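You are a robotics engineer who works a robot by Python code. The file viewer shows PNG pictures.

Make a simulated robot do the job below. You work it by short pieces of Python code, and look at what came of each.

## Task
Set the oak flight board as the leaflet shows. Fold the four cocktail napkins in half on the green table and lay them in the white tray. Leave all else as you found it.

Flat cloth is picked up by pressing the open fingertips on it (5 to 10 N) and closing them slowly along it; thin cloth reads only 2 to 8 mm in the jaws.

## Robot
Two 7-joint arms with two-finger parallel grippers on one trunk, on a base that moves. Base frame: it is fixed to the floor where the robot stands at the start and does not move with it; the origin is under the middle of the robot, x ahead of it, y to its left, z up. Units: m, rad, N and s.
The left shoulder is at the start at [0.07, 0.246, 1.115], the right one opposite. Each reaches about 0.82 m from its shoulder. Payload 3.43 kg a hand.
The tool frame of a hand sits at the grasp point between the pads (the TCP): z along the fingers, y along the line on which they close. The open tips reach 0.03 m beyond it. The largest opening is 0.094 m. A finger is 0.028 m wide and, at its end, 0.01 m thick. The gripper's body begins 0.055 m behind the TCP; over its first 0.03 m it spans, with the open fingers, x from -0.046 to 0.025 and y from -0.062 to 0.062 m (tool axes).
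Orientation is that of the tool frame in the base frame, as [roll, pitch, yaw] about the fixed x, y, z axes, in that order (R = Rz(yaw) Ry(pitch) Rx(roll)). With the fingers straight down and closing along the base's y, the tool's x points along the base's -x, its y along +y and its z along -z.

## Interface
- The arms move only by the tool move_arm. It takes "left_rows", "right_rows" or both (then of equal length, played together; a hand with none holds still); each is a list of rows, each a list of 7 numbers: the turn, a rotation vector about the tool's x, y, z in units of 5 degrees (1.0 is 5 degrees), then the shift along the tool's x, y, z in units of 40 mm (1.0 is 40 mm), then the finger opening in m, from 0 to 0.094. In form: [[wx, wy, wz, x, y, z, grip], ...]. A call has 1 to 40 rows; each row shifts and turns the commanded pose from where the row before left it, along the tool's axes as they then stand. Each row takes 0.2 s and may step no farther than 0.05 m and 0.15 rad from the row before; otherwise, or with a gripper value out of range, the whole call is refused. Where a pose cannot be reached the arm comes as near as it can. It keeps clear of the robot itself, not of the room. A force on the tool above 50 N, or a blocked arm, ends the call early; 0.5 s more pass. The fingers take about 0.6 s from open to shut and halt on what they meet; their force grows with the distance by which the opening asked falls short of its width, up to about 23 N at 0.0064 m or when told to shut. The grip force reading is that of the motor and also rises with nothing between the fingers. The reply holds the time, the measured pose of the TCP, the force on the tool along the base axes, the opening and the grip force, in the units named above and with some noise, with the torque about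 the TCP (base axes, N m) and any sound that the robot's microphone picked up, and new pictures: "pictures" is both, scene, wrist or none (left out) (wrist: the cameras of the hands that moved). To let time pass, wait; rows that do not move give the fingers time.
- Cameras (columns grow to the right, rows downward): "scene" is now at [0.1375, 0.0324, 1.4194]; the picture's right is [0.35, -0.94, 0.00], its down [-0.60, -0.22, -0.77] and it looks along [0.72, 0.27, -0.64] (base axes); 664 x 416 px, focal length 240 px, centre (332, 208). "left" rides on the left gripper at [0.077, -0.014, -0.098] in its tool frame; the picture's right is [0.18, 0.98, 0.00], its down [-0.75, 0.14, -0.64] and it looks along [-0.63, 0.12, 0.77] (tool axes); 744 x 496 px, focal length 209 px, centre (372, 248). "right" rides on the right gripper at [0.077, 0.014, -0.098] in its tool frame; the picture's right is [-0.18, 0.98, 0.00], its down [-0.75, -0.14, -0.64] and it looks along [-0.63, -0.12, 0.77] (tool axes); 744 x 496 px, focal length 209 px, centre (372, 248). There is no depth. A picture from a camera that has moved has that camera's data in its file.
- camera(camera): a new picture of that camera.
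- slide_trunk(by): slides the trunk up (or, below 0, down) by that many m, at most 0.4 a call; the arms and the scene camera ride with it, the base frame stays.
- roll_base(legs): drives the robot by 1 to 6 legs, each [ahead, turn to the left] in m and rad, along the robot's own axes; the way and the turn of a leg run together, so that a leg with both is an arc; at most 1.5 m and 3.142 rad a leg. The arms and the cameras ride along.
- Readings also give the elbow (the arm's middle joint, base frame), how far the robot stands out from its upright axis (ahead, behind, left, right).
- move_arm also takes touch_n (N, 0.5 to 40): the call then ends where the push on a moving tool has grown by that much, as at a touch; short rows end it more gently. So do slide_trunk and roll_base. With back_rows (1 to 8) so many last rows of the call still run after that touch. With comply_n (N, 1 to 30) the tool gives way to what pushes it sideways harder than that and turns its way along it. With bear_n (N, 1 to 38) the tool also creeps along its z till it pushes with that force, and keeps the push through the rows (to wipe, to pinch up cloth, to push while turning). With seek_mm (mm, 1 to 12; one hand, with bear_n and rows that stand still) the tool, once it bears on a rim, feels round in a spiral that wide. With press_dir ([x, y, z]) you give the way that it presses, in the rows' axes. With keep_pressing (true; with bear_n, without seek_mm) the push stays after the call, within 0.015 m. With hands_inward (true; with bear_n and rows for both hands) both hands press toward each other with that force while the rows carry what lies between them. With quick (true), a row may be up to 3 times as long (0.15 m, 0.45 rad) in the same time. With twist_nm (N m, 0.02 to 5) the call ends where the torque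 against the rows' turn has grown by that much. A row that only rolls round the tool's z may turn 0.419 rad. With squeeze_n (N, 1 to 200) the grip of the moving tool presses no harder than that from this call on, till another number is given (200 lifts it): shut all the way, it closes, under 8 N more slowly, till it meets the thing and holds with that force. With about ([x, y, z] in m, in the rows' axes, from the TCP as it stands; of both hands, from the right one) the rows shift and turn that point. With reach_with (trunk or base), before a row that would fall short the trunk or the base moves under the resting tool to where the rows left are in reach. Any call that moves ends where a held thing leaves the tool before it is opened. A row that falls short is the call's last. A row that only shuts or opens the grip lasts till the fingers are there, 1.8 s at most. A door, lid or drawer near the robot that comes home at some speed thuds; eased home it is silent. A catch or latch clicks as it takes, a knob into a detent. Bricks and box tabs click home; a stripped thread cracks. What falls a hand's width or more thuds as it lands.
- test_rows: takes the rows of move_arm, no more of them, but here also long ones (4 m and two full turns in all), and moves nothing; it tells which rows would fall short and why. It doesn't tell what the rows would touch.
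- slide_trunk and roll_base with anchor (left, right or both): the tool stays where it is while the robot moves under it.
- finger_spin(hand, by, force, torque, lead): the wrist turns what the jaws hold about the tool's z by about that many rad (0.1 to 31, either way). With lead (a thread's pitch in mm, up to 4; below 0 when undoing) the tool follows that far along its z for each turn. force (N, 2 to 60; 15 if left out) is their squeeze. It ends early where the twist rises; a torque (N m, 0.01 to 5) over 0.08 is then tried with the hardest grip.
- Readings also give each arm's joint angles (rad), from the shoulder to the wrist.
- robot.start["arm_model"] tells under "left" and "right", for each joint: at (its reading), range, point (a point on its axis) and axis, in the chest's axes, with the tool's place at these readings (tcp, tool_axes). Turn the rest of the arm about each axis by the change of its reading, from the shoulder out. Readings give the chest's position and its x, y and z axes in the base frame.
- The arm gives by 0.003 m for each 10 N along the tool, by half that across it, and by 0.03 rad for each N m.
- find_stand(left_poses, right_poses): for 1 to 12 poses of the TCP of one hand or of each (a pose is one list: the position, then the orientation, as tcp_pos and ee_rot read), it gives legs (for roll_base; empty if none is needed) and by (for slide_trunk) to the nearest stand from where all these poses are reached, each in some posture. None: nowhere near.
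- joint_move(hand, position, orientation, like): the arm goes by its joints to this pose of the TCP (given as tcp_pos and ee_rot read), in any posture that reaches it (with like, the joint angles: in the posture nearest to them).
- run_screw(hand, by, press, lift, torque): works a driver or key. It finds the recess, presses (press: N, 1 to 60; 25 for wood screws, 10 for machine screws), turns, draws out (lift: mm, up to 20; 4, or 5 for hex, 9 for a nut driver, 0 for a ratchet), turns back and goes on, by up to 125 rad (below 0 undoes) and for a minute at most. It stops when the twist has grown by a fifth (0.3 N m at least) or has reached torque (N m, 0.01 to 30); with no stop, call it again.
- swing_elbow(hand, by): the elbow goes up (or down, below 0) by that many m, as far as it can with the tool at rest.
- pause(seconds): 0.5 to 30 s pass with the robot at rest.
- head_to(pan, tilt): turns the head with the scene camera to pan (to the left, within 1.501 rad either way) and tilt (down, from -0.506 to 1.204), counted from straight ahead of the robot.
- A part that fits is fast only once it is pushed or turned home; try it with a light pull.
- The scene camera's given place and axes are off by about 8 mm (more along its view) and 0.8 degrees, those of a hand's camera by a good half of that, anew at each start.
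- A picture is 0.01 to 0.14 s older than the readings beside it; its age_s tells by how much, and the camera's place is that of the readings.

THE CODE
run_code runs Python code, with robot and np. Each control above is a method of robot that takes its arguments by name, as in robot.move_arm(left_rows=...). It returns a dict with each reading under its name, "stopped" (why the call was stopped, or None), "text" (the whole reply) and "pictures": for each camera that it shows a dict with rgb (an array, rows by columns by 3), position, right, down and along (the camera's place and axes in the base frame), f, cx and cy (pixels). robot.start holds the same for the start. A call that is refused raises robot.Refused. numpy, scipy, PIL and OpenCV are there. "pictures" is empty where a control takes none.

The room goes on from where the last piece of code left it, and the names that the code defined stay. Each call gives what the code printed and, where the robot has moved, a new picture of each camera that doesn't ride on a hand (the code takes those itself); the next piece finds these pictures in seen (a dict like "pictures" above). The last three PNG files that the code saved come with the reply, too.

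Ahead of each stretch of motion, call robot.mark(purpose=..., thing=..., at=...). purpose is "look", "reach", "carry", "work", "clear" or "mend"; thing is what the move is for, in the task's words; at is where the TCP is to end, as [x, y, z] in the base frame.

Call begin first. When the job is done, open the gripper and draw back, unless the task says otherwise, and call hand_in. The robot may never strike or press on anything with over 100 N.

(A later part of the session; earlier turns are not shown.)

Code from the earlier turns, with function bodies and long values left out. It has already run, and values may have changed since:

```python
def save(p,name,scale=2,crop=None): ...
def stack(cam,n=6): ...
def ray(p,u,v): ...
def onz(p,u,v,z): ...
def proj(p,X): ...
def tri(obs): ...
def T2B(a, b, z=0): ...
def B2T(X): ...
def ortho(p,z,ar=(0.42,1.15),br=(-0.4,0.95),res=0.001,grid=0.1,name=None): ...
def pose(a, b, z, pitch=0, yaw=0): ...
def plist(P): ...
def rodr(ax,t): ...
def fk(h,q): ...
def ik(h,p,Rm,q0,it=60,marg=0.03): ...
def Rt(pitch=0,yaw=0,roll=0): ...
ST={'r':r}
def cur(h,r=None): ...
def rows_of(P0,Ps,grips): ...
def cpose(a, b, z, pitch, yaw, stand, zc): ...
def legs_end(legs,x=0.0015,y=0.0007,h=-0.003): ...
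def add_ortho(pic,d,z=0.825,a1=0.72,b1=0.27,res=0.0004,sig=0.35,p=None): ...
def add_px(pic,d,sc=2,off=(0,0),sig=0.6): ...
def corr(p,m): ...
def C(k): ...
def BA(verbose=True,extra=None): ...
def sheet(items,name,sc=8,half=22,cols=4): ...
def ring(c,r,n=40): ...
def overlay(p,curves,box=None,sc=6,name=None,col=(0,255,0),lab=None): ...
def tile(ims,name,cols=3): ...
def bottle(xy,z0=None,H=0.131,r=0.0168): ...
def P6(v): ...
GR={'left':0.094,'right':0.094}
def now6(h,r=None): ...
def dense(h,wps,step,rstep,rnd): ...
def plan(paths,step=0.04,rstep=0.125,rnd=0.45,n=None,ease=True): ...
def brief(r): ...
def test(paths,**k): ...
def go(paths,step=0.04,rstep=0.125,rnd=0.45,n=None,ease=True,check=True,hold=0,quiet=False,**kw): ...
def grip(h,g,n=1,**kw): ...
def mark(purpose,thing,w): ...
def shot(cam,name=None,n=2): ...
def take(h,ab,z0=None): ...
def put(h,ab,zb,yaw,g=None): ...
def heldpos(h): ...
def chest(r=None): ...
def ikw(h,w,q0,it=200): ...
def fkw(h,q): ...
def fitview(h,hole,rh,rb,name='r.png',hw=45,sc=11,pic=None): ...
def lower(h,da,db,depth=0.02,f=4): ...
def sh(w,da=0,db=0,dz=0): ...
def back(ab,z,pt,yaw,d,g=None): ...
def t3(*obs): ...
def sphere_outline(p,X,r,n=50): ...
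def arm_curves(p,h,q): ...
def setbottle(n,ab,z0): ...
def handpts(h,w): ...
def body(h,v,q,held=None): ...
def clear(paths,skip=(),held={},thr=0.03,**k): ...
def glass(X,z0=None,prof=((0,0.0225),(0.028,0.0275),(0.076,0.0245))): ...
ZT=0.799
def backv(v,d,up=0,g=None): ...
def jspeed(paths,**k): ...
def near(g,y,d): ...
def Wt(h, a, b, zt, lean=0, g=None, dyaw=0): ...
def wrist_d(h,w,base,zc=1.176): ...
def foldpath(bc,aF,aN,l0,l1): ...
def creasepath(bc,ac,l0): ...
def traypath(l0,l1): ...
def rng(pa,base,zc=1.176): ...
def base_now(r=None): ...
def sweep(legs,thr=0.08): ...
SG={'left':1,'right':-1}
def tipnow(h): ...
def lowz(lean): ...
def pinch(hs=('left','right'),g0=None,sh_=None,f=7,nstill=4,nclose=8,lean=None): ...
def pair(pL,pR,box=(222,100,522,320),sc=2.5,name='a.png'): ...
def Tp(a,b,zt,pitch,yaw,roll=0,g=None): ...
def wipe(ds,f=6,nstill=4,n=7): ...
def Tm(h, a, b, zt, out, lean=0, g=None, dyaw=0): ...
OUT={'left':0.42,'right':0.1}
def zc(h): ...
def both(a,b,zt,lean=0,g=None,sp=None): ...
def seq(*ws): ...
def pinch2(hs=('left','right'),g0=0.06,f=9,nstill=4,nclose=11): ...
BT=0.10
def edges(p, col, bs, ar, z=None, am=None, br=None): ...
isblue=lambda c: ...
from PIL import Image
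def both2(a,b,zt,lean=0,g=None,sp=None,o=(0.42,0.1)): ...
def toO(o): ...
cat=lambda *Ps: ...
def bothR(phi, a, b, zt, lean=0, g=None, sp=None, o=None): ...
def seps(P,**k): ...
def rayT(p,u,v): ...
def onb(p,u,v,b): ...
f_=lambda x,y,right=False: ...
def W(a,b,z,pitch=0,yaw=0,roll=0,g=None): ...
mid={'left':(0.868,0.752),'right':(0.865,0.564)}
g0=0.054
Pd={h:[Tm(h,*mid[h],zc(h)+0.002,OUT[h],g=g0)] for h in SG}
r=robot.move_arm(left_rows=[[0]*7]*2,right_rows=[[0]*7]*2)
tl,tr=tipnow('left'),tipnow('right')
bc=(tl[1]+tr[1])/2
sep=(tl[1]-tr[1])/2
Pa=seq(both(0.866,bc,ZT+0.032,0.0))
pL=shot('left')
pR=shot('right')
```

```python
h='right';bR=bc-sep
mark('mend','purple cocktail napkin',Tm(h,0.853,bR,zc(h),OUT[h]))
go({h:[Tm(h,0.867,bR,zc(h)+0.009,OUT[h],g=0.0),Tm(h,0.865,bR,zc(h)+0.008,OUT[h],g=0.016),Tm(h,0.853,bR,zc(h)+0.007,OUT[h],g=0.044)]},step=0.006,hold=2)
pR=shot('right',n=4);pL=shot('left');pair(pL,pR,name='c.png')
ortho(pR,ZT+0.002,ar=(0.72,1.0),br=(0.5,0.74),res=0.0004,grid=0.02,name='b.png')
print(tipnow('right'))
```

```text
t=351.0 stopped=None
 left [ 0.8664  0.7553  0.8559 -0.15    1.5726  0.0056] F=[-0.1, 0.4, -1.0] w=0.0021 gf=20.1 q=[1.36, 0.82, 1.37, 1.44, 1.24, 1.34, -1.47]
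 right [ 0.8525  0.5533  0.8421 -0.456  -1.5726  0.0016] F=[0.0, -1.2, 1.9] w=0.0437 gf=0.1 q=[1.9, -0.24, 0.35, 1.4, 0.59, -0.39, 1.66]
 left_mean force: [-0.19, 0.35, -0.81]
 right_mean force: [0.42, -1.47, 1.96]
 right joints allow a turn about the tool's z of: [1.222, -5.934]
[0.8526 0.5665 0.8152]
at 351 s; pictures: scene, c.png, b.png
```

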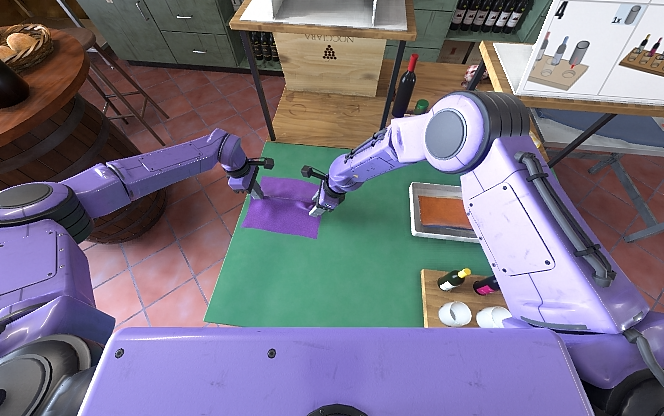

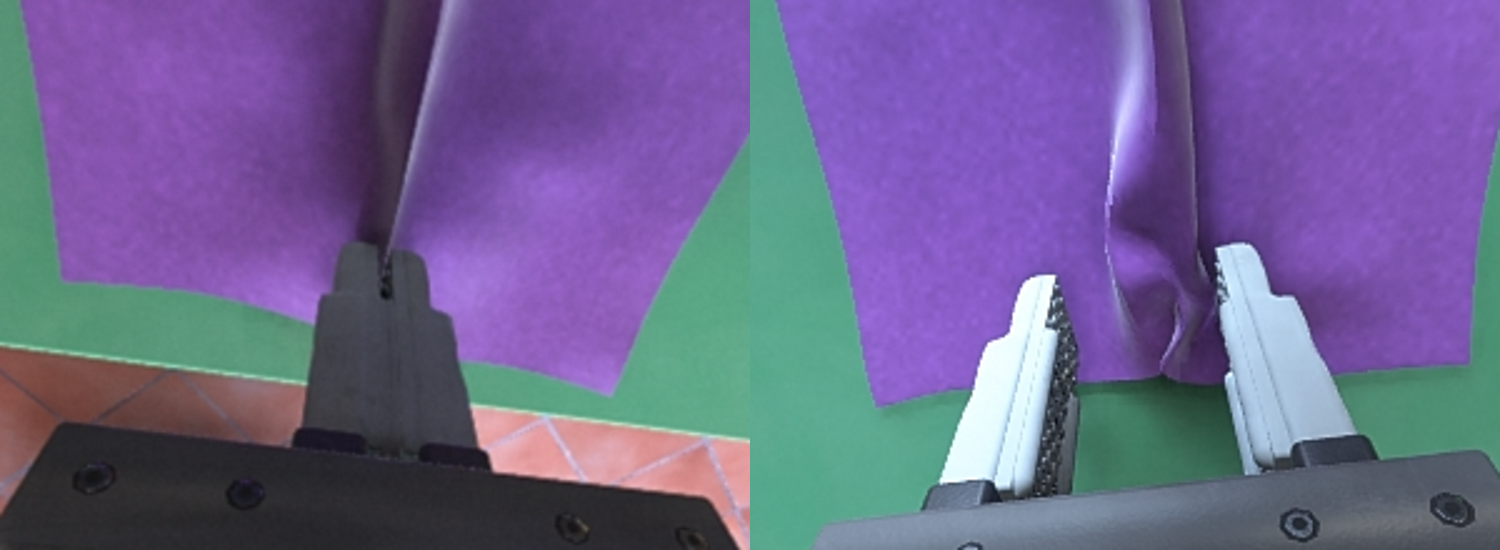

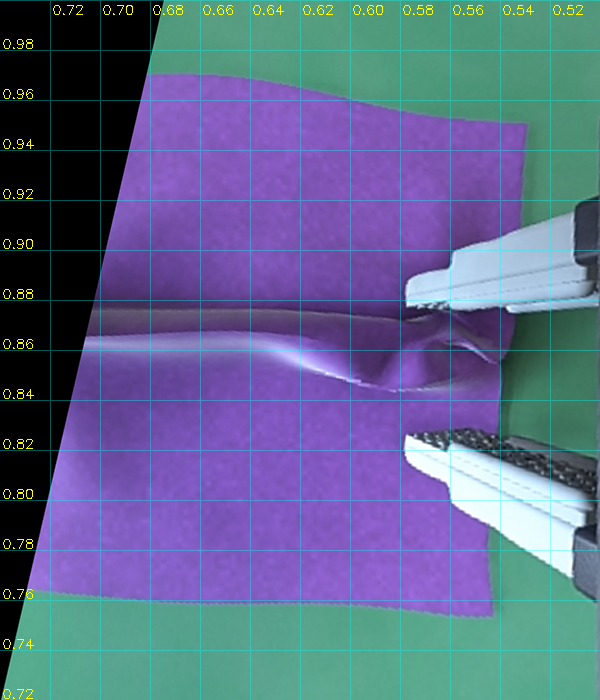

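```python
h='right'
go({h:[Tm(h,0.853,bR,zc(h)+0.016,OUT[h],g=0.046),Tm(h,0.860,bR,zc(h)+0.016,OUT[h],g=0.058),Tm(h,0.860,bR,zc(h)+0.003,OUT[h],g=0.058)]},step=0.008)
_,Rm=cur(h);n=7
e=Rm.inv().apply(T2B(0.015,0,0.))/0.04/n
rows=[[0]*6+[0.058]]*4+[[0,0,0,*map(float,e),float(g)] for g in np.linspace(0.058,0.093,n+1)[1:]]
r=robot.move_arm(right_rows=rows,bear_n=7);ST['r']=r;GR[h]=0.093;brief(r)
pR=shot('right',n=4);pL=shot('left');pair(pL,pR,name='c.png')
ortho(pR,ZT+0.002,ar=(0.72,1.0),br=(0.5,0.74),res=0.0004,grid=0.02,name='b.png')
print(tipnow('right'))
```

```text
t=352.5 stopped=None
 left [ 0.8666  0.7554  0.8558 -0.15    1.5726  0.0056] F=[-0.1, 0.5, -0.9] w=0.0021 gf=19.8 q=[1.36, 0.82, 1.37, 1.44, 1.24, 1.34, -1.47]
 right [ 0.8603  0.553   0.8361 -0.466  -1.5746  0.0004] F=[-0.4, -1.3, 0.9] w=0.058 gf=0.4 q=[1.87, -0.24, 0.34, 1.36, 0.59, -0.41, 1.65]
 right joints allow a turn about the tool's z of: [1.396, -5.934]
t=355.4 stopped=None
 left [ 0.8657  0.7553  0.8563 -0.15    1.5726  0.0036] F=[-0.5, 0.3, -0.6] w=0.0021 gf=20.2 q=[1.36, 0.82, 1.37, 1.44, 1.24, 1.34, -1.47]
 right [ 0.8727  0.5546  0.8344 -0.464  -1.5746 -0.0016] F=[-4.3, -2.9, 5.4] w=0.0931 gf=0.1 q=[1.84, -0.25, 0.32, 1.28, 0.59, -0.46, 1.69]
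 right joints allow a turn about the tool's z of: [1.396, -5.76]
[0.8727 0.568  0.8076]
at 355 s; pictures: scene, c.png, b.png
```

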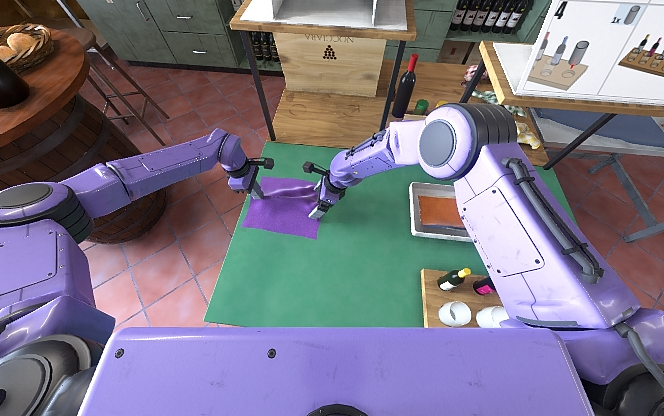

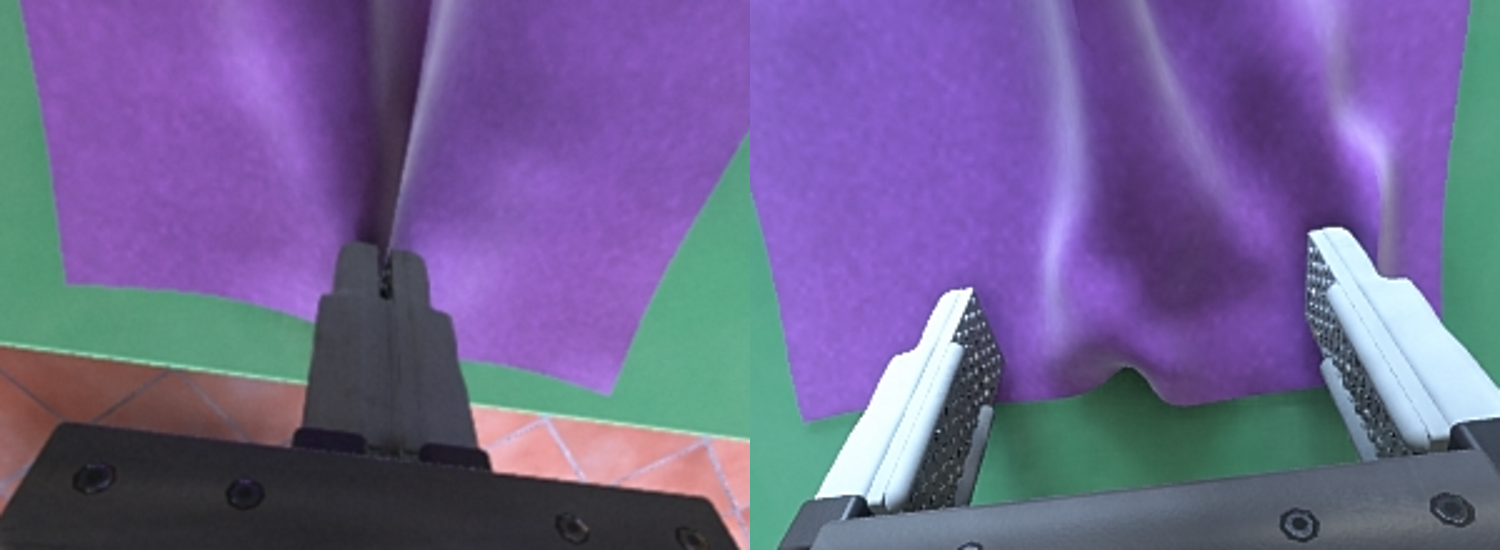

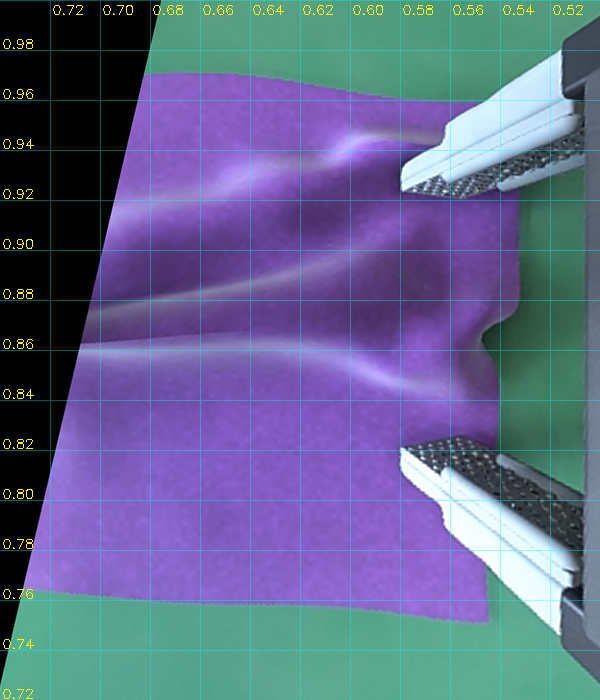

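```python
WP={'left':(0.783,0.750),'right':(0.777,0.572)}
tl,tr=tipnow('left'),tipnow('right')
Pw={'left':[Tm('left',tl[0],tl[1],tl[2]-0.002,OUT['left'],g=0.028),Tm('left',tl[0]-0.005,tl[1],zc('left')+0.04,OUT['left'],g=0.028),Tm('left',WP['left'][0]+0.012,WP['left'][1],zc('left')+0.034,OUT['left'],g=0.008)],
    'right':[Tm('right',tr[0],tr[1],zc('right')+0.022,OUT['right'],g=0.093),Tm('right',tr[0]-0.012,tr[1],zc('right')+0.04,OUT['right'],g=0.07),Tm('right',WP['right'][0]+0.012,WP['right'][1],zc('right')+0.034,OUT['right'],g=0.012)]}
for h in SG: Pw[h]+=[Tm(h,*WP[h],zc(h)+0.014,OUT[h],g=0.0),Tm(h,*WP[h],zc(h)+0.003,OUT[h],g=0.0)]
Pt={h:Pw[h]+[Tm(h,WP[h][0]-0.085,WP[h][1]-0.015,zc(h)-0.002,OUT[h],g=0.0)] for h in SG}
clear(Pt,step=0.016,skip=('table',));jspeed(Pt,step=0.016)
t=robot.test_rows(**plan(Pt,step=0.016)[0]);assert not any('fall short' in k for k in t)
mark('mend','purple cocktail napkin',Pt['left'][-1])
go(Pw,step=0.016)
pL=shot('left');pR=shot('right')
ortho(pL,ZT+0.002,ar=(0.68,1.02),br=(0.5,0.84),res=0.0006,grid=0.05,name='a.png')
ortho(pR,ZT+0.002,ar=(0.68,1.02),br=(0.5,0.84),res=0.0006,grid=0.05,name='b.png')
```

```text
left 16 rows {}
right 16 rows {}
between arms 0.051
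every row is in reach
left max joint step [0.03 0.04 0.01 0.06 0.03 0.03 0.03] end [ 1.28  1.21  1.26  2.08  0.95  1.19 -1.09] j4max 2.08 j6min 1.19
right max joint step [0.05 0.02 0.02 0.06 0.03 0.06 0.03] end [ 1.92 -0.12  0.58  1.93  0.44  0.2   1.43] j4max 1.93 j6min -0.47
t=358.1 stopped=None
 left [ 0.784   0.7552  0.8353 -0.15    1.5676 -0.0036] F=[-0.1, 0.5, 0.1] w=0.0 gf=18.6 q=[1.34, 1.03, 1.3, 1.78, 1.13, 1.22, -1.28]
 right [ 0.7789  0.5587  0.8345 -0.457  -1.5696  0.0056] F=[0.3, -1.5, 0.4] w=0.0 gf=17.8 q=[1.95, -0.22, 0.46, 1.65, 0.56, -0.13, 1.54]
 left joints allow a turn about the tool's z of: [1.745, -4.363]
 right joints allow a turn about the tool's z of: [1.745, -6.283]
at 358 s; pictures: scene, a.png, b.png
```

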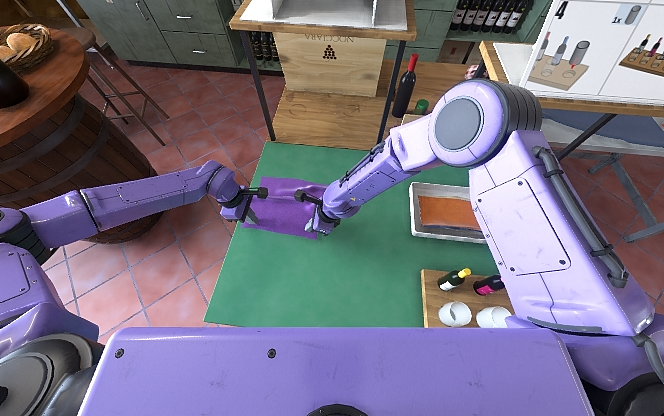

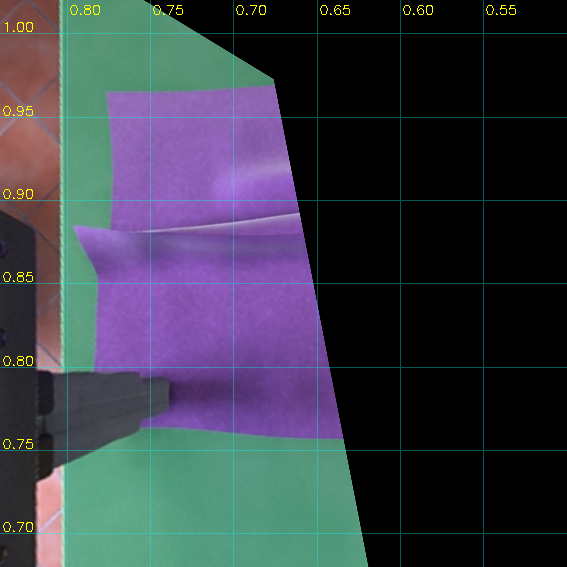

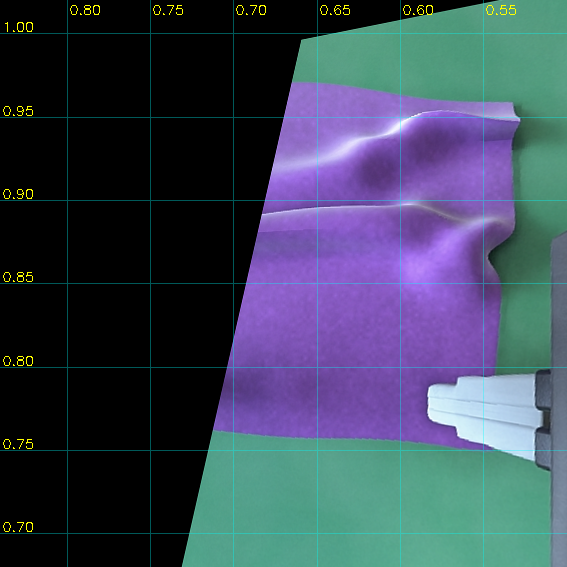

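```python
wipe({'left':(-0.090,-0.010),'right':(-0.085,-0.012)},f=6,nstill=4,n=8)
pL=shot('left');pR=shot('right')
ortho(pL,ZT+0.002,ar=(0.63,0.97),br=(0.49,0.83),res=0.0006,grid=0.05,name='a.png')
ortho(pR,ZT+0.002,ar=(0.63,0.97),br=(0.49,0.83),res=0.0006,grid=0.05,name='b.png')
```

```text
t=361.1 stopped=None
 left [ 0.6966  0.7434  0.833  -0.148   1.5656 -0.0106] F=[2.7, 2.7, 5.2] w=0.0 gf=18.1 q=[1.33, 1.23, 1.21, 2.1, 0.96, 1.17, -1.09]
 right [ 0.6984  0.5489  0.8342 -0.459  -1.5676  0.0156] F=[5.4, 1.0, 8.9] w=0.0 gf=17.8 q=[1.94, -0.14, 0.58, 1.92, 0.46, 0.2, 1.42]
 left joints allow a turn about the tool's z of: [1.92, -4.189]
 right joints allow a turn about the tool's z of: [4.363, -2.443]
{'left': array([0.6968, 0.739 , 0.8033]), 'right': array([0.6989, 0.5622, 0.8073])}
at 361 s; pictures: scene, a.png, b.png
```

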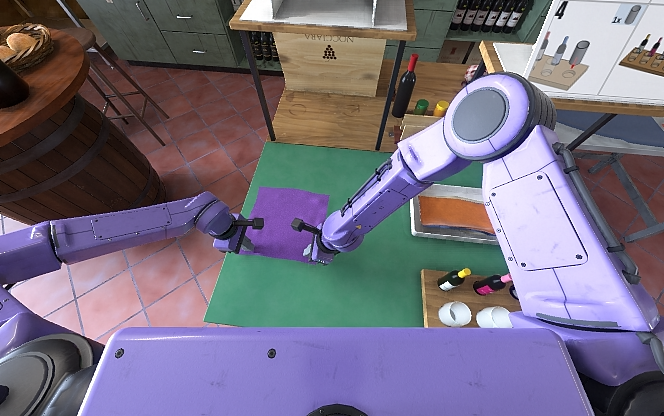

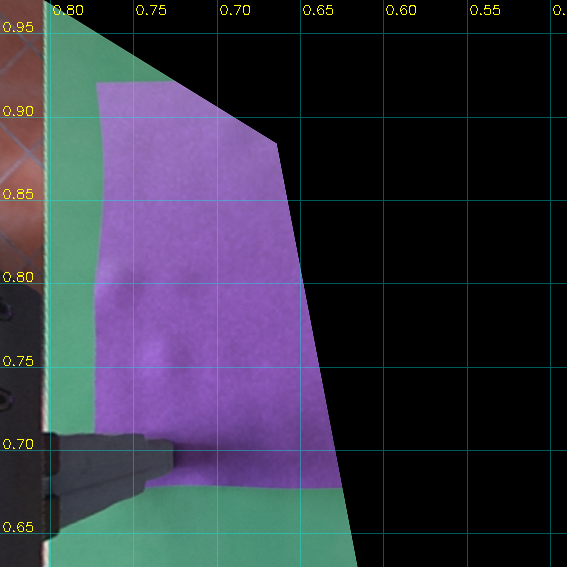

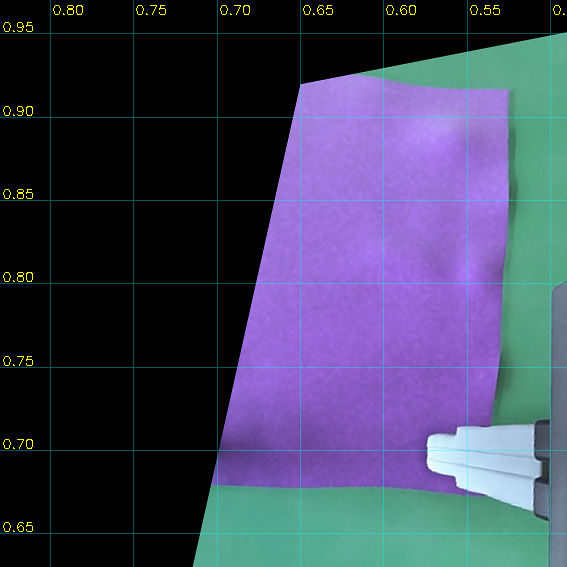

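```python
mid={'left':(0.7995,0.745),'right':(0.7955,0.558)};g0=0.044
oldO=dict(OUT);OUT['right']=0.32
Pd={h:[Tm(h,tipnow(h)[0]+0.003,tipnow(h)[1],tipnow(h)[2]+0.02,oldO[h],g=0.008),Tm(h,mid[h][0]-0.01,mid[h][1],zc(h)+0.025,OUT[h],g=g0),Tm(h,*mid[h],zc(h)+0.014,OUT[h],g=g0)] for h in SG}
Pd2={h:[Tm(h,*mid[h],zc(h)+0.003,OUT[h],g=g0)] for h in SG}
Pt=cat(Pd,Pd2,seq(both(0.80,0.65,ZT+0.09,0.05,sp=0.093),both(0.83,0.55,ZT+0.14,0.2,sp=0.093)))
clear(Pt,step=0.02,skip=('table',));jspeed(Pt,step=0.02)
t=robot.test_rows(**plan(Pt,step=0.02)[0]);assert not any('fall short' in k for k in t)
mark('mend','purple cocktail napkin',Pd2['left'][-1])
go(Pd,step=0.02,quiet=True)
pL=shot('left');pR=shot('right')
print(tipnow('left'),tipnow('right'))
ortho(pL,ZT+0.002,ar=(0.65,0.95),br=(0.62,0.80),res=0.0004,grid=0.02,name='a.png')
ortho(pR,ZT+0.002,ar=(0.65,0.95),br=(0.50,0.68),res=0.0004,grid=0.02,name='b.png')
```

```text
left 18 rows {}
right 18 rows {}
between arms 0.036
every row is in reach
left max joint step [0.04 0.05 0.02 0.08 0.04 0.03 0.05] end [ 1.56  0.89  1.39  1.97  1.02  1.38 -0.98] j4max 2.11 j6min 1.17
right max joint step [0.06 0.07 0.05 0.07 0.17 0.1  0.19] end [ 2.47 -0.08  0.36  2.02  0.36 -0.18  1.71] j4max 2.02 j6min -0.33
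[0.7967 0.7452 0.8136] [0.7911 0.5586 0.8145]
at 364 s; pictures: scene, a.png, b.png
```

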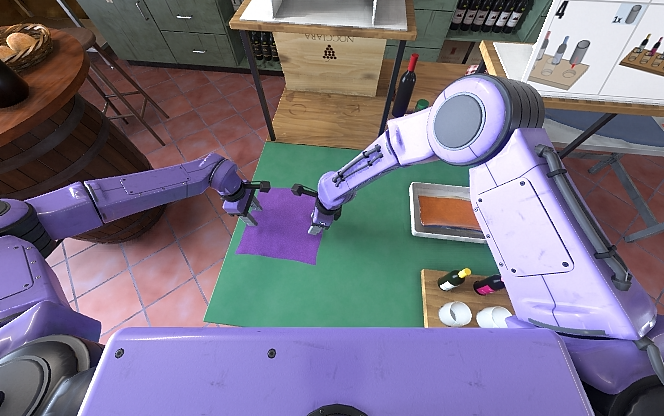

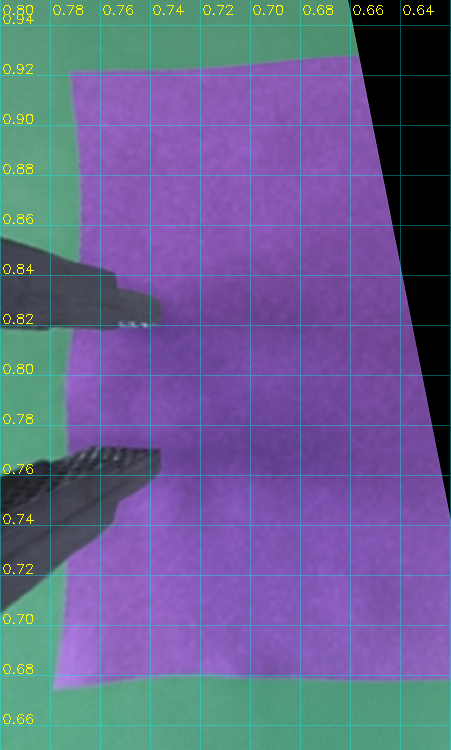

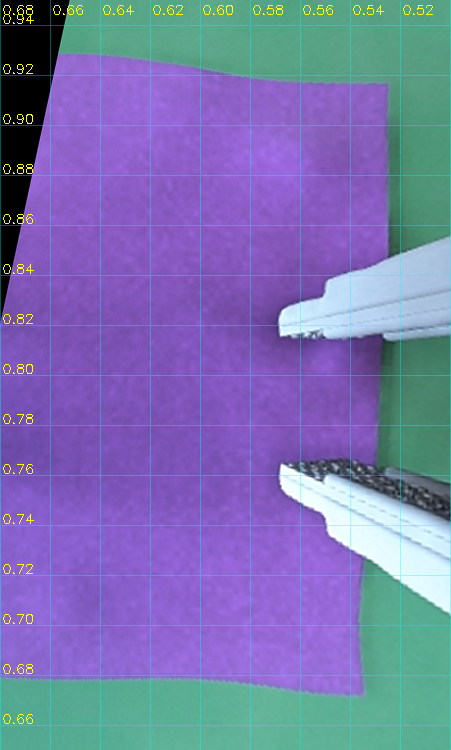

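```python
go(Pd2,step=0.005,hold=1)
print(tipnow('left'),tipnow('right'))
err=max(abs(tipnow(h)[0]-mid[h][0]) for h in SG);print(err)
assert err<0.0022
mark('work','purple cocktail napkin',Pd2['left'][-1])
pinch2(g0=g0,f=8,nclose=7)
pL=shot('left');pR=shot('right');pair(pL,pR,name='c.png')
ortho(pL,ZT+0.002,ar=(0.65,0.95),br=(0.62,0.80),res=0.0004,grid=0.02,name='a.png')
ortho(pR,ZT+0.002,ar=(0.65,0.95),br=(0.50,0.68),res=0.0004,grid=0.02,name='b.png')
```

```text
t=365.0 stopped=None
 left [ 0.8004  0.75    0.836  -0.148   1.5756 -0.0004] F=[-0.7, 0.3, 0.5] w=0.0436 gf=0.0 q=[1.37, 0.98, 1.27, 1.72, 1.17, 1.22, -1.28]
 right [ 0.7957  0.5489  0.8374 -0.321  -1.5656  0.0004] F=[-0.9, -1.1, -0.3] w=0.044 gf=0.0 q=[1.96, -0.24, 0.46, 1.58, -0.16, -0.28, 2.35]
 left joints allow a turn about the tool's z of: [1.745, -4.363]
 right joints allow a turn about the tool's z of: [1.047, -6.283]
[0.8004 0.7456 0.8063] [0.7957 0.5584 0.8089]
0.0009004060794294277
t=373.8 stopped=None
 left [ 0.7995  0.7478  0.8329 -0.145   1.5796  0.0016] F=[-2.3, 1.5, 7.3] w=0.0022 gf=14.8 q=[1.37, 0.96, 1.26, 1.7, 1.17, 1.22, -1.27]
 right [ 0.7943  0.5498  0.8341 -0.325  -1.5676  0.0066] F=[-1.5, -1.8, 7.9] w=0.0023 gf=10.0 q=[1.95, -0.26, 0.46, 1.57, -0.15, -0.26, 2.34]
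 left_mean force: [-2.19, 1.29, 7.35]
 right_mean force: [-1.43, -2.1, 7.32]
 left joints allow a turn about the tool's z of: [1.745, -4.363]
 right joints allow a turn about the tool's z of: [1.047, -6.283]
{'left': array([0.7995, 0.7435, 0.8032]), 'right': array([0.7944, 0.5593, 0.8057])}
at 374 s; pictures: scene, c.png, a.png, b.png
```

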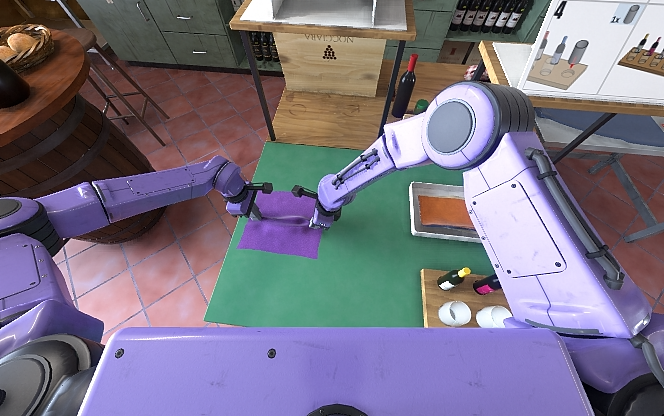

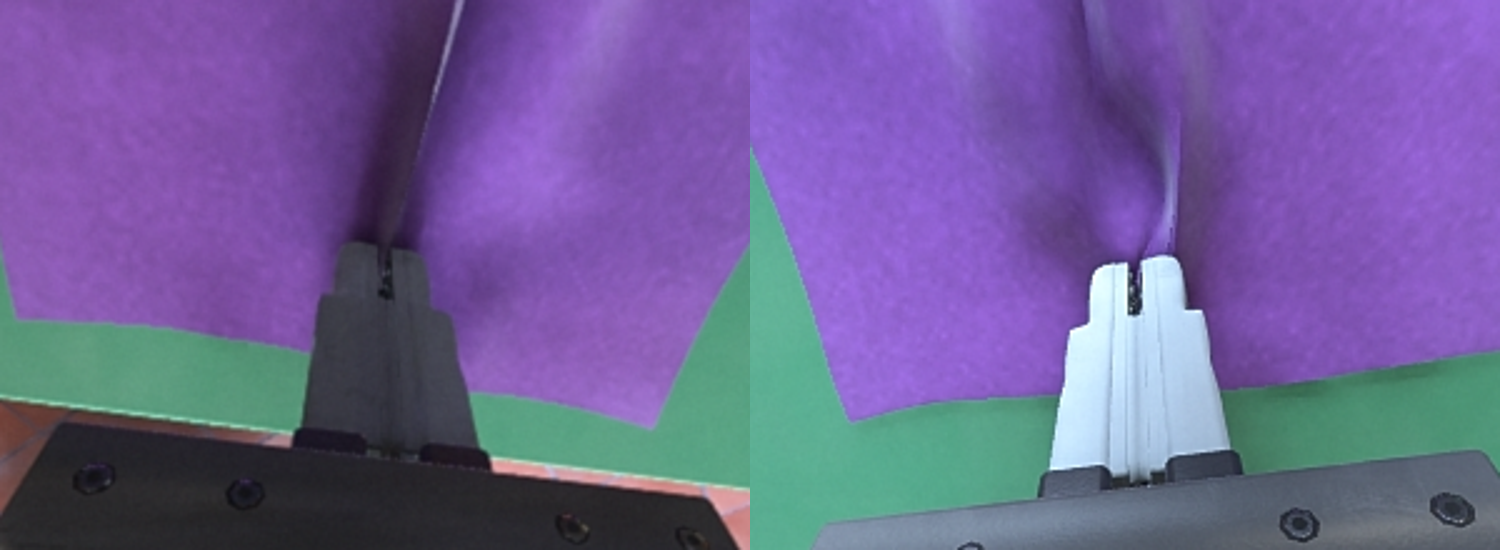

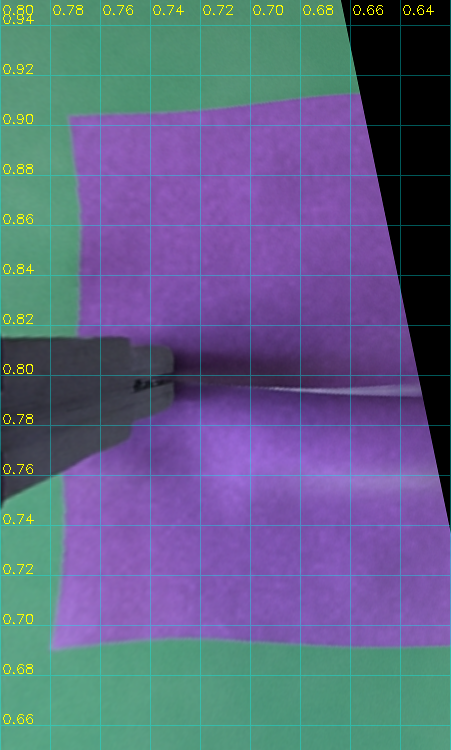

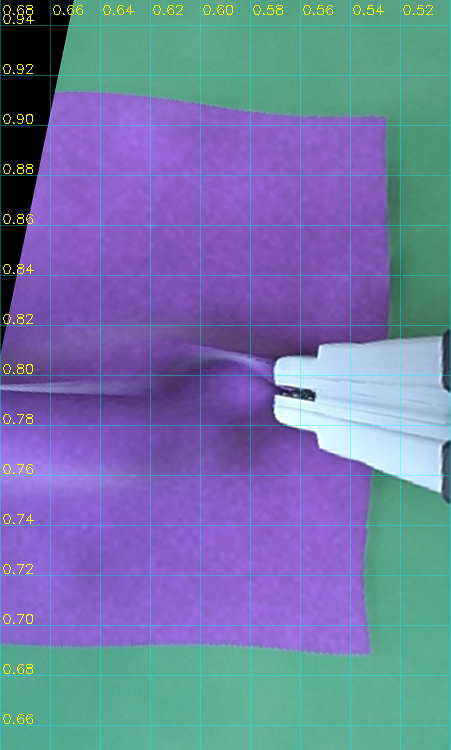

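```python
tl,tr=tipnow('left'),tipnow('right');bc=(tl[1]+tr[1])/2;sep=(tl[1]-tr[1])/2;print(bc,sep)
bl=0.56;a0=0.885
Pb=seq(both(0.798,bc,ZT+0.035,0.0),both(0.805,bc-0.005,ZT+0.10,0.03),both(0.84,0.60,ZT+0.142,0.1),both(a0,bl,ZT+0.133,0.15))
Pc=seq(both(a0-0.014,bl,ZT+0.105,0.16),both(a0-0.06,bl,ZT+0.057,0.16),both(a0-0.108,bl,ZT+0.019,0.16))
Pe=seq(both(a0-0.065,bl-0.005,ZT+0.08,0.2),both(0.845,0.51,ZT+0.178,0.35))
for P in(cat(Pb,Pc),cat(Pb,Pc,Pe)):
    clear(P,step=0.022,skip=('table',),thr=0.05);jspeed(P,step=0.022);print(seps(P,step=0.022))
```

```text
0.6514111687742684 0.09207222493810419
left 19 rows {}
right 19 rows {}
between arms 0.034
every row is in reach
left max joint step [0.04 0.06 0.02 0.06 0.05 0.04 0.05] end [ 1.36  0.91  1.25  1.98  0.86  1.15 -0.83] j4max 1.98 j6min 1.15
right max joint step [0.06 0.04 0.02 0.04 0.02 0.07 0.03] end [ 2.13 -0.19  0.34  1.97 -0.28  0.14  2.19] j4max 1.97 j6min -0.41
(np.float64(0.1841), np.float64(0.1851))
left 27 rows {}
right 27 rows {}
between arms 0.034
every row is in reach
left max joint step [0.04 0.07 0.02 0.06 0.05 0.04 0.05] end [ 1.63  0.81  1.4   2.02  0.91  1.36 -0.82] j4max 2.02 j6min 1.15
right max joint step [0.06 0.04 0.02 0.04 0.02 0.08 0.03] end [ 2.59  0.05  0.33  2.15 -0.31 -0.06  2.18] j4max 2.15 j6min -0.41
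(np.float64(0.1841), np.float64(0.1853))
at 374 s; pictures: scene
```

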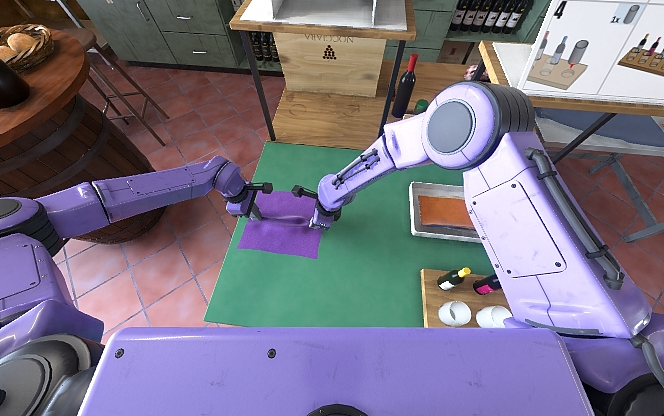

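```python
mark('work','purple cocktail napkin',Pc['left'][-1])
go(Pb,step=0.022)
pL=shot('left');pR=shot('right');pair(pL,pR)
```

```text
t=376.8 stopped=None
 left [ 0.8808  0.6569  0.9575 -0.154   1.5426 -0.1516] F=[-1.0, 1.0, -0.4] w=0.0022 gf=14.5 q=[1.56, 0.75, 1.38, 1.68, 1.15, 1.37, -1.16]
 right [ 0.8822  0.4602  0.9563 -0.312  -1.5226  0.1496] F=[-0.8, -1.0, 0.0] w=0.0022 gf=8.9 q=[2.26, 0.05, 0.43, 1.73, -0.19, -0.42, 2.24]
 left joints allow a turn about the tool's z of: [1.92, -4.887]
 right joints allow a turn about the tool's z of: [1.396, -6.109]
at 378 s; pictures: scene, a.png
```

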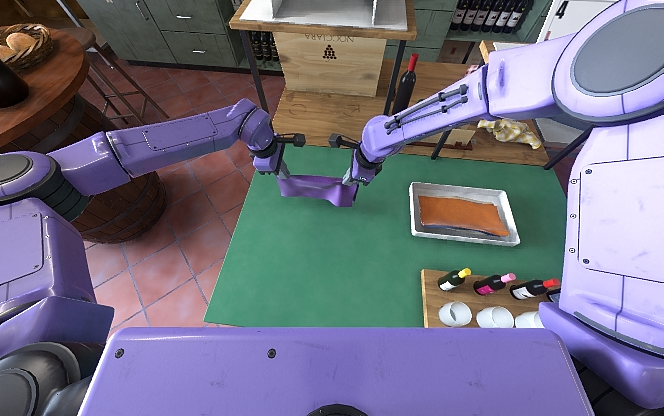

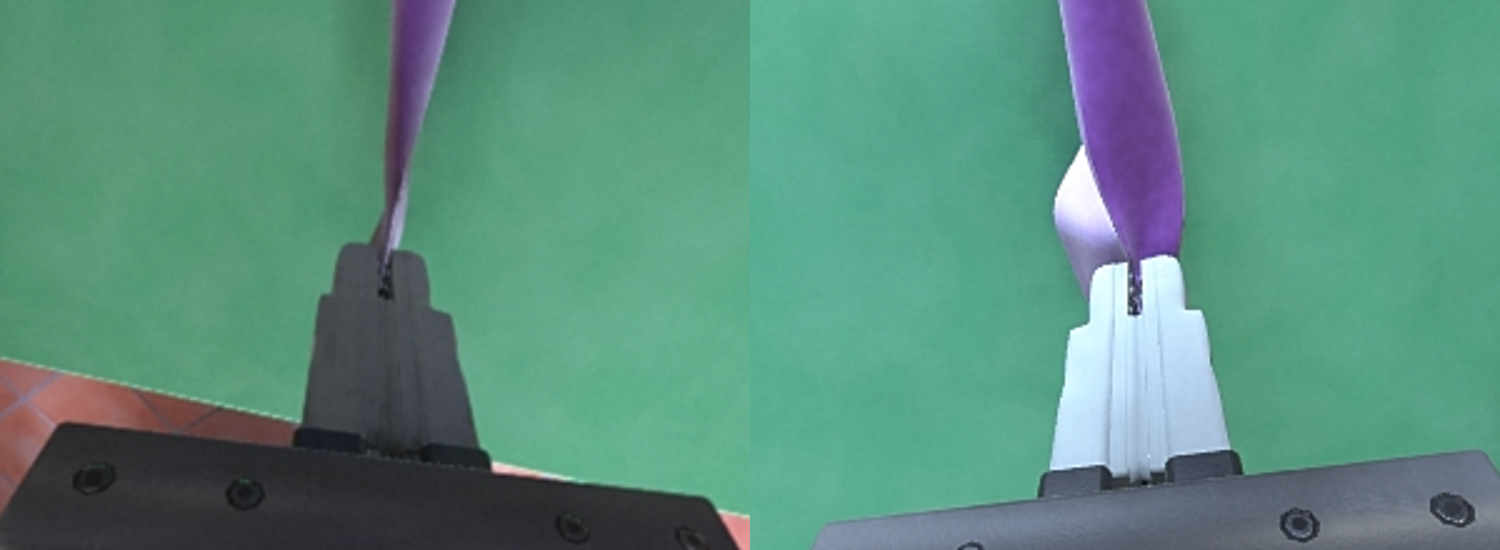

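```python
ps=shot('scene',n=8)
Image.fromarray(np.asarray(ps['rgb']).astype('uint8')[150:225,262:377]).resize((1150,750),Image.BICUBIC).save('c.png')
pL=shot('left',n=4);pR=shot('right',n=4);pair(pL,pR,box=(272,0,472,260),sc=3)
```

```text
at 378 s; pictures: c.png, a.png
```

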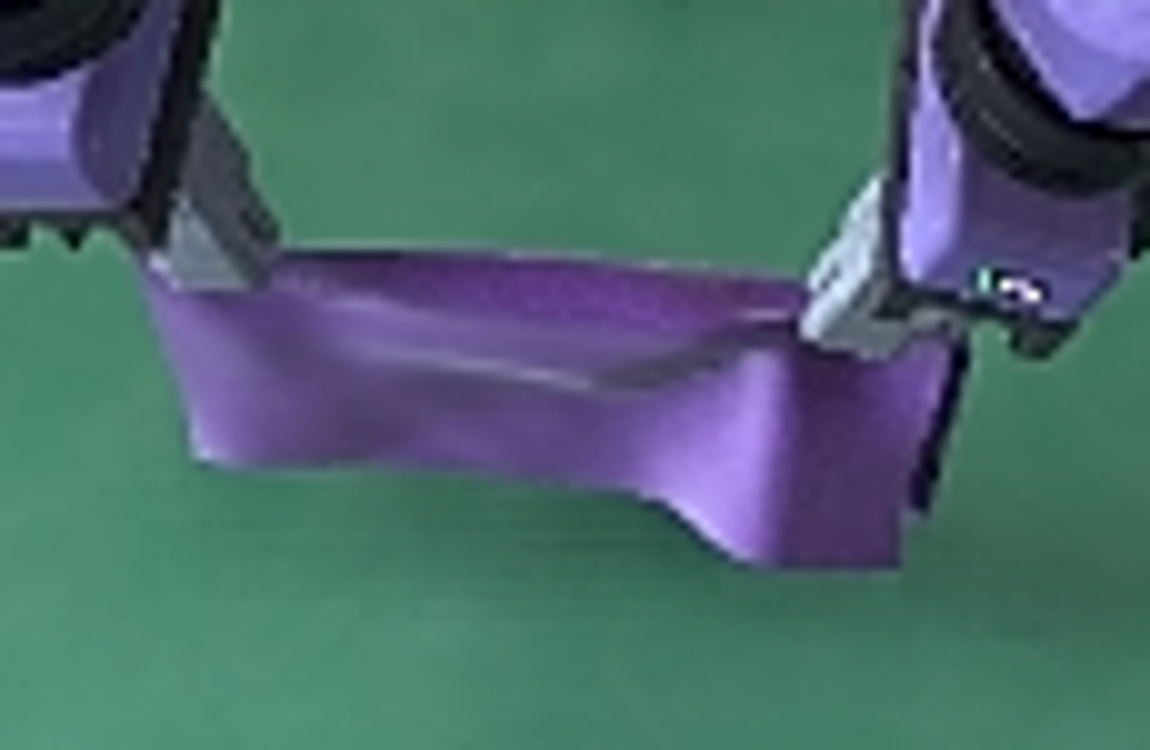

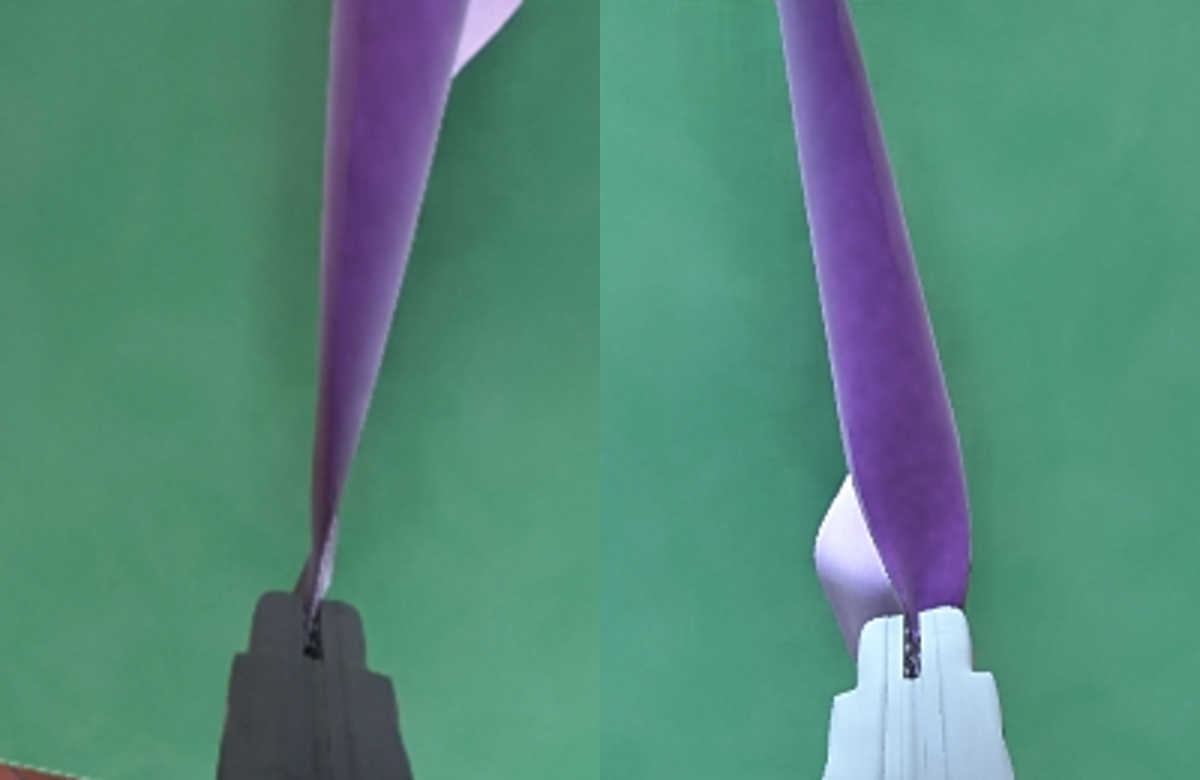

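```python
Pc=seq(both(a0-0.016,bl,ZT+0.105,0.17,sp=sep+0.0005),both(a0-0.066,bl,ZT+0.057,0.2,sp=sep+0.001),both(a0-0.118,bl,ZT+0.022,0.22,sp=sep+0.001),both(a0-0.135,bl,ZT+0.019,0.22,sp=sep+0.001))
clear(Pc,step=0.018,skip=('table',),thr=0.05);jspeed(Pc,step=0.018)
go(Pc,step=0.018)
pL=shot('left');pR=shot('right');pair(pL,pR,box=(222,20,522,320))
ps=shot('scene',n=8)
Image.fromarray(np.asarray(ps['rgb']).astype('uint8')[180:265,250:375]).resize((1125,765),Image.BICUBIC).save('c.png')
```

```text
left 12 rows {}
right 12 rows {}
between arms 0.034
every row is in reach
left max joint step [0.02 0.02 0.02 0.04 0.05 0.03 0.05] end [ 1.34  0.99  1.22  2.12  0.69  1.13 -0.71] j4max 2.12 j6min 1.13
right max joint step [0.01 0.04 0.02 0.04 0.02 0.08 0.01] end [ 2.18 -0.31  0.35  2.09 -0.26  0.33  2.18] j4max 2.09 j6min -0.42
t=380.8 stopped=None
 left [ 0.7439  0.658   0.8465 -0.147   1.5376 -0.2216] F=[0.3, 0.1, -0.5] w=0.0022 gf=14.8 q=[1.34, 1.0, 1.22, 2.12, 0.7, 1.12, -0.71]
 right [ 0.7447  0.4572  0.8452 -0.316  -1.4956  0.2326] F=[-0.6, -0.2, 0.1] w=0.0022 gf=9.2 q=[2.17, -0.29, 0.35, 2.09, -0.23, 0.34, 2.12]
 left joints allow a turn about the tool's z of: [5.585, -4.363]
 right joints allow a turn about the tool's z of: [4.363, -0.175]
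at 381 s; pictures: scene, a.png, c.png
```

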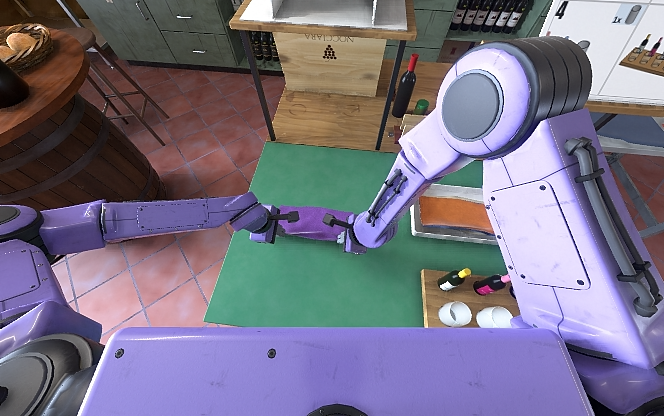

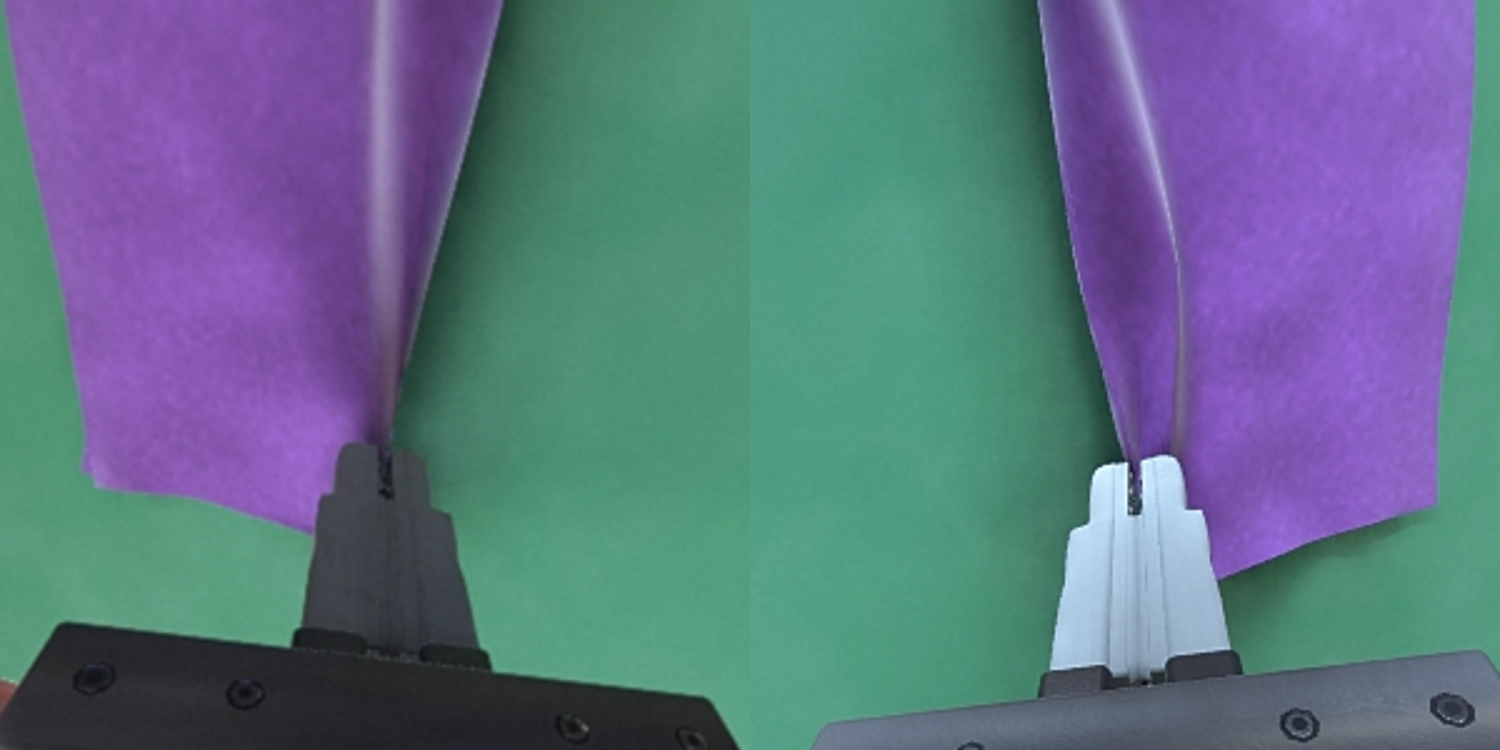

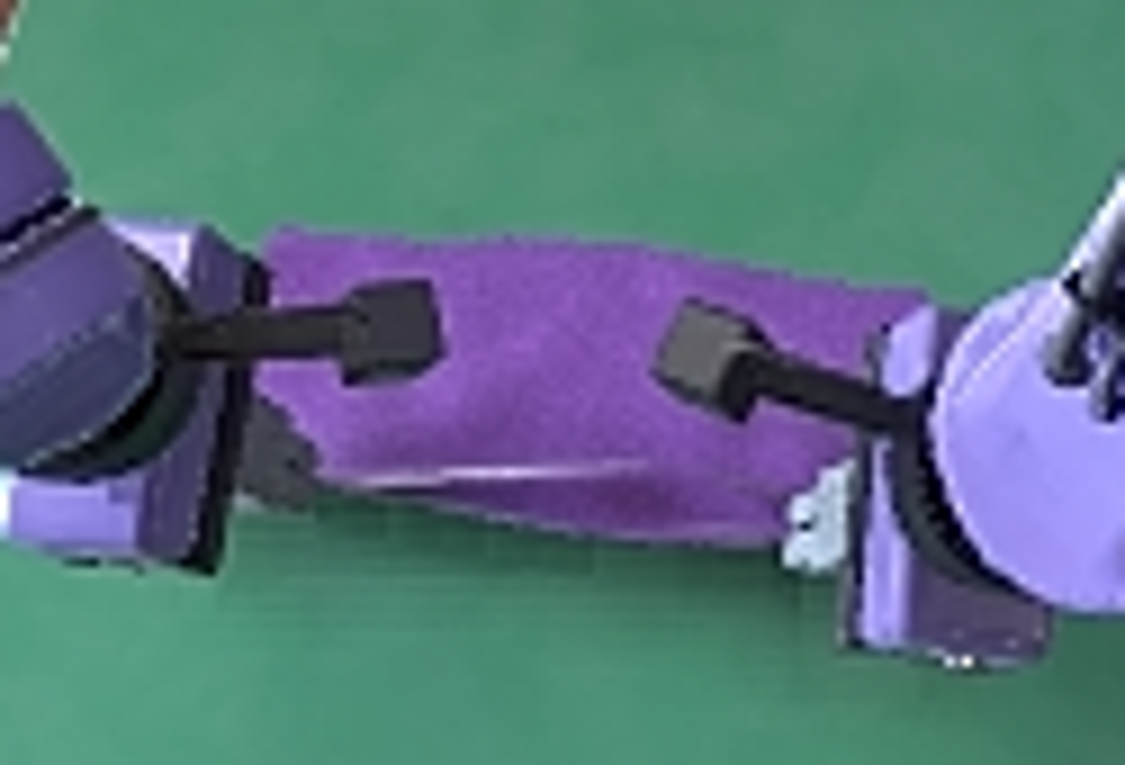

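```python
sep+=0.001
Pe=seq(both(0.795,bl-0.003,ZT+0.08,0.24),both(0.84,0.52,ZT+0.18,0.35))
clear(Pe,step=0.024,skip=('table',),thr=0.05);jspeed(Pe,step=0.024);print(seps(Pe,step=0.024))
mark('carry','purple cocktail napkin',both(0.838,BT,ZT+0.04,0.35)['left'])
go(Pe,step=0.024)
sweep([[0,-0.27]])
```

```text
left 9 rows {}
right 9 rows {}
between arms 0.036
every row is in reach
left max joint step [0.04 0.03 0.02 0.01 0.05 0.03 0.04] end [ 1.63  0.86  1.41  2.06  0.91  1.36 -0.83] j4max 2.12 j6min 1.12
right max joint step [0.06 0.04 0.01 0.02 0.   0.07 0.01] end [ 2.61  0.02  0.35  2.16 -0.24 -0.05  2.14] j4max 2.16 j6min -0.05
(np.float64(0.1861), np.float64(0.1866))
t=383.2 stopped=None
 left [ 0.8293  0.6173  1.0073 -0.136   1.5196 -0.3546] F=[-0.3, 1.2, -1.2] w=0.0022 gf=15.3 q=[1.64, 0.86, 1.4, 2.06, 0.91, 1.36, -0.83]
 right [ 0.8287  0.4182  1.0058 -0.3    -1.4606  0.3686] F=[-1.0, -1.4, -0.7] w=0.0022 gf=9.2 q=[2.62, 0.01, 0.35, 2.17, -0.17, -0.04, 2.09]
 left joints allow a turn about the tool's z of: [2.269, -4.712]
 right joints allow a turn about the tool's z of: [2.269, -6.283]
end [ 0.357  0.449 -0.151] extent [0.32 0.91 0.11 0.99] {}
at 384 s; pictures: scene
```

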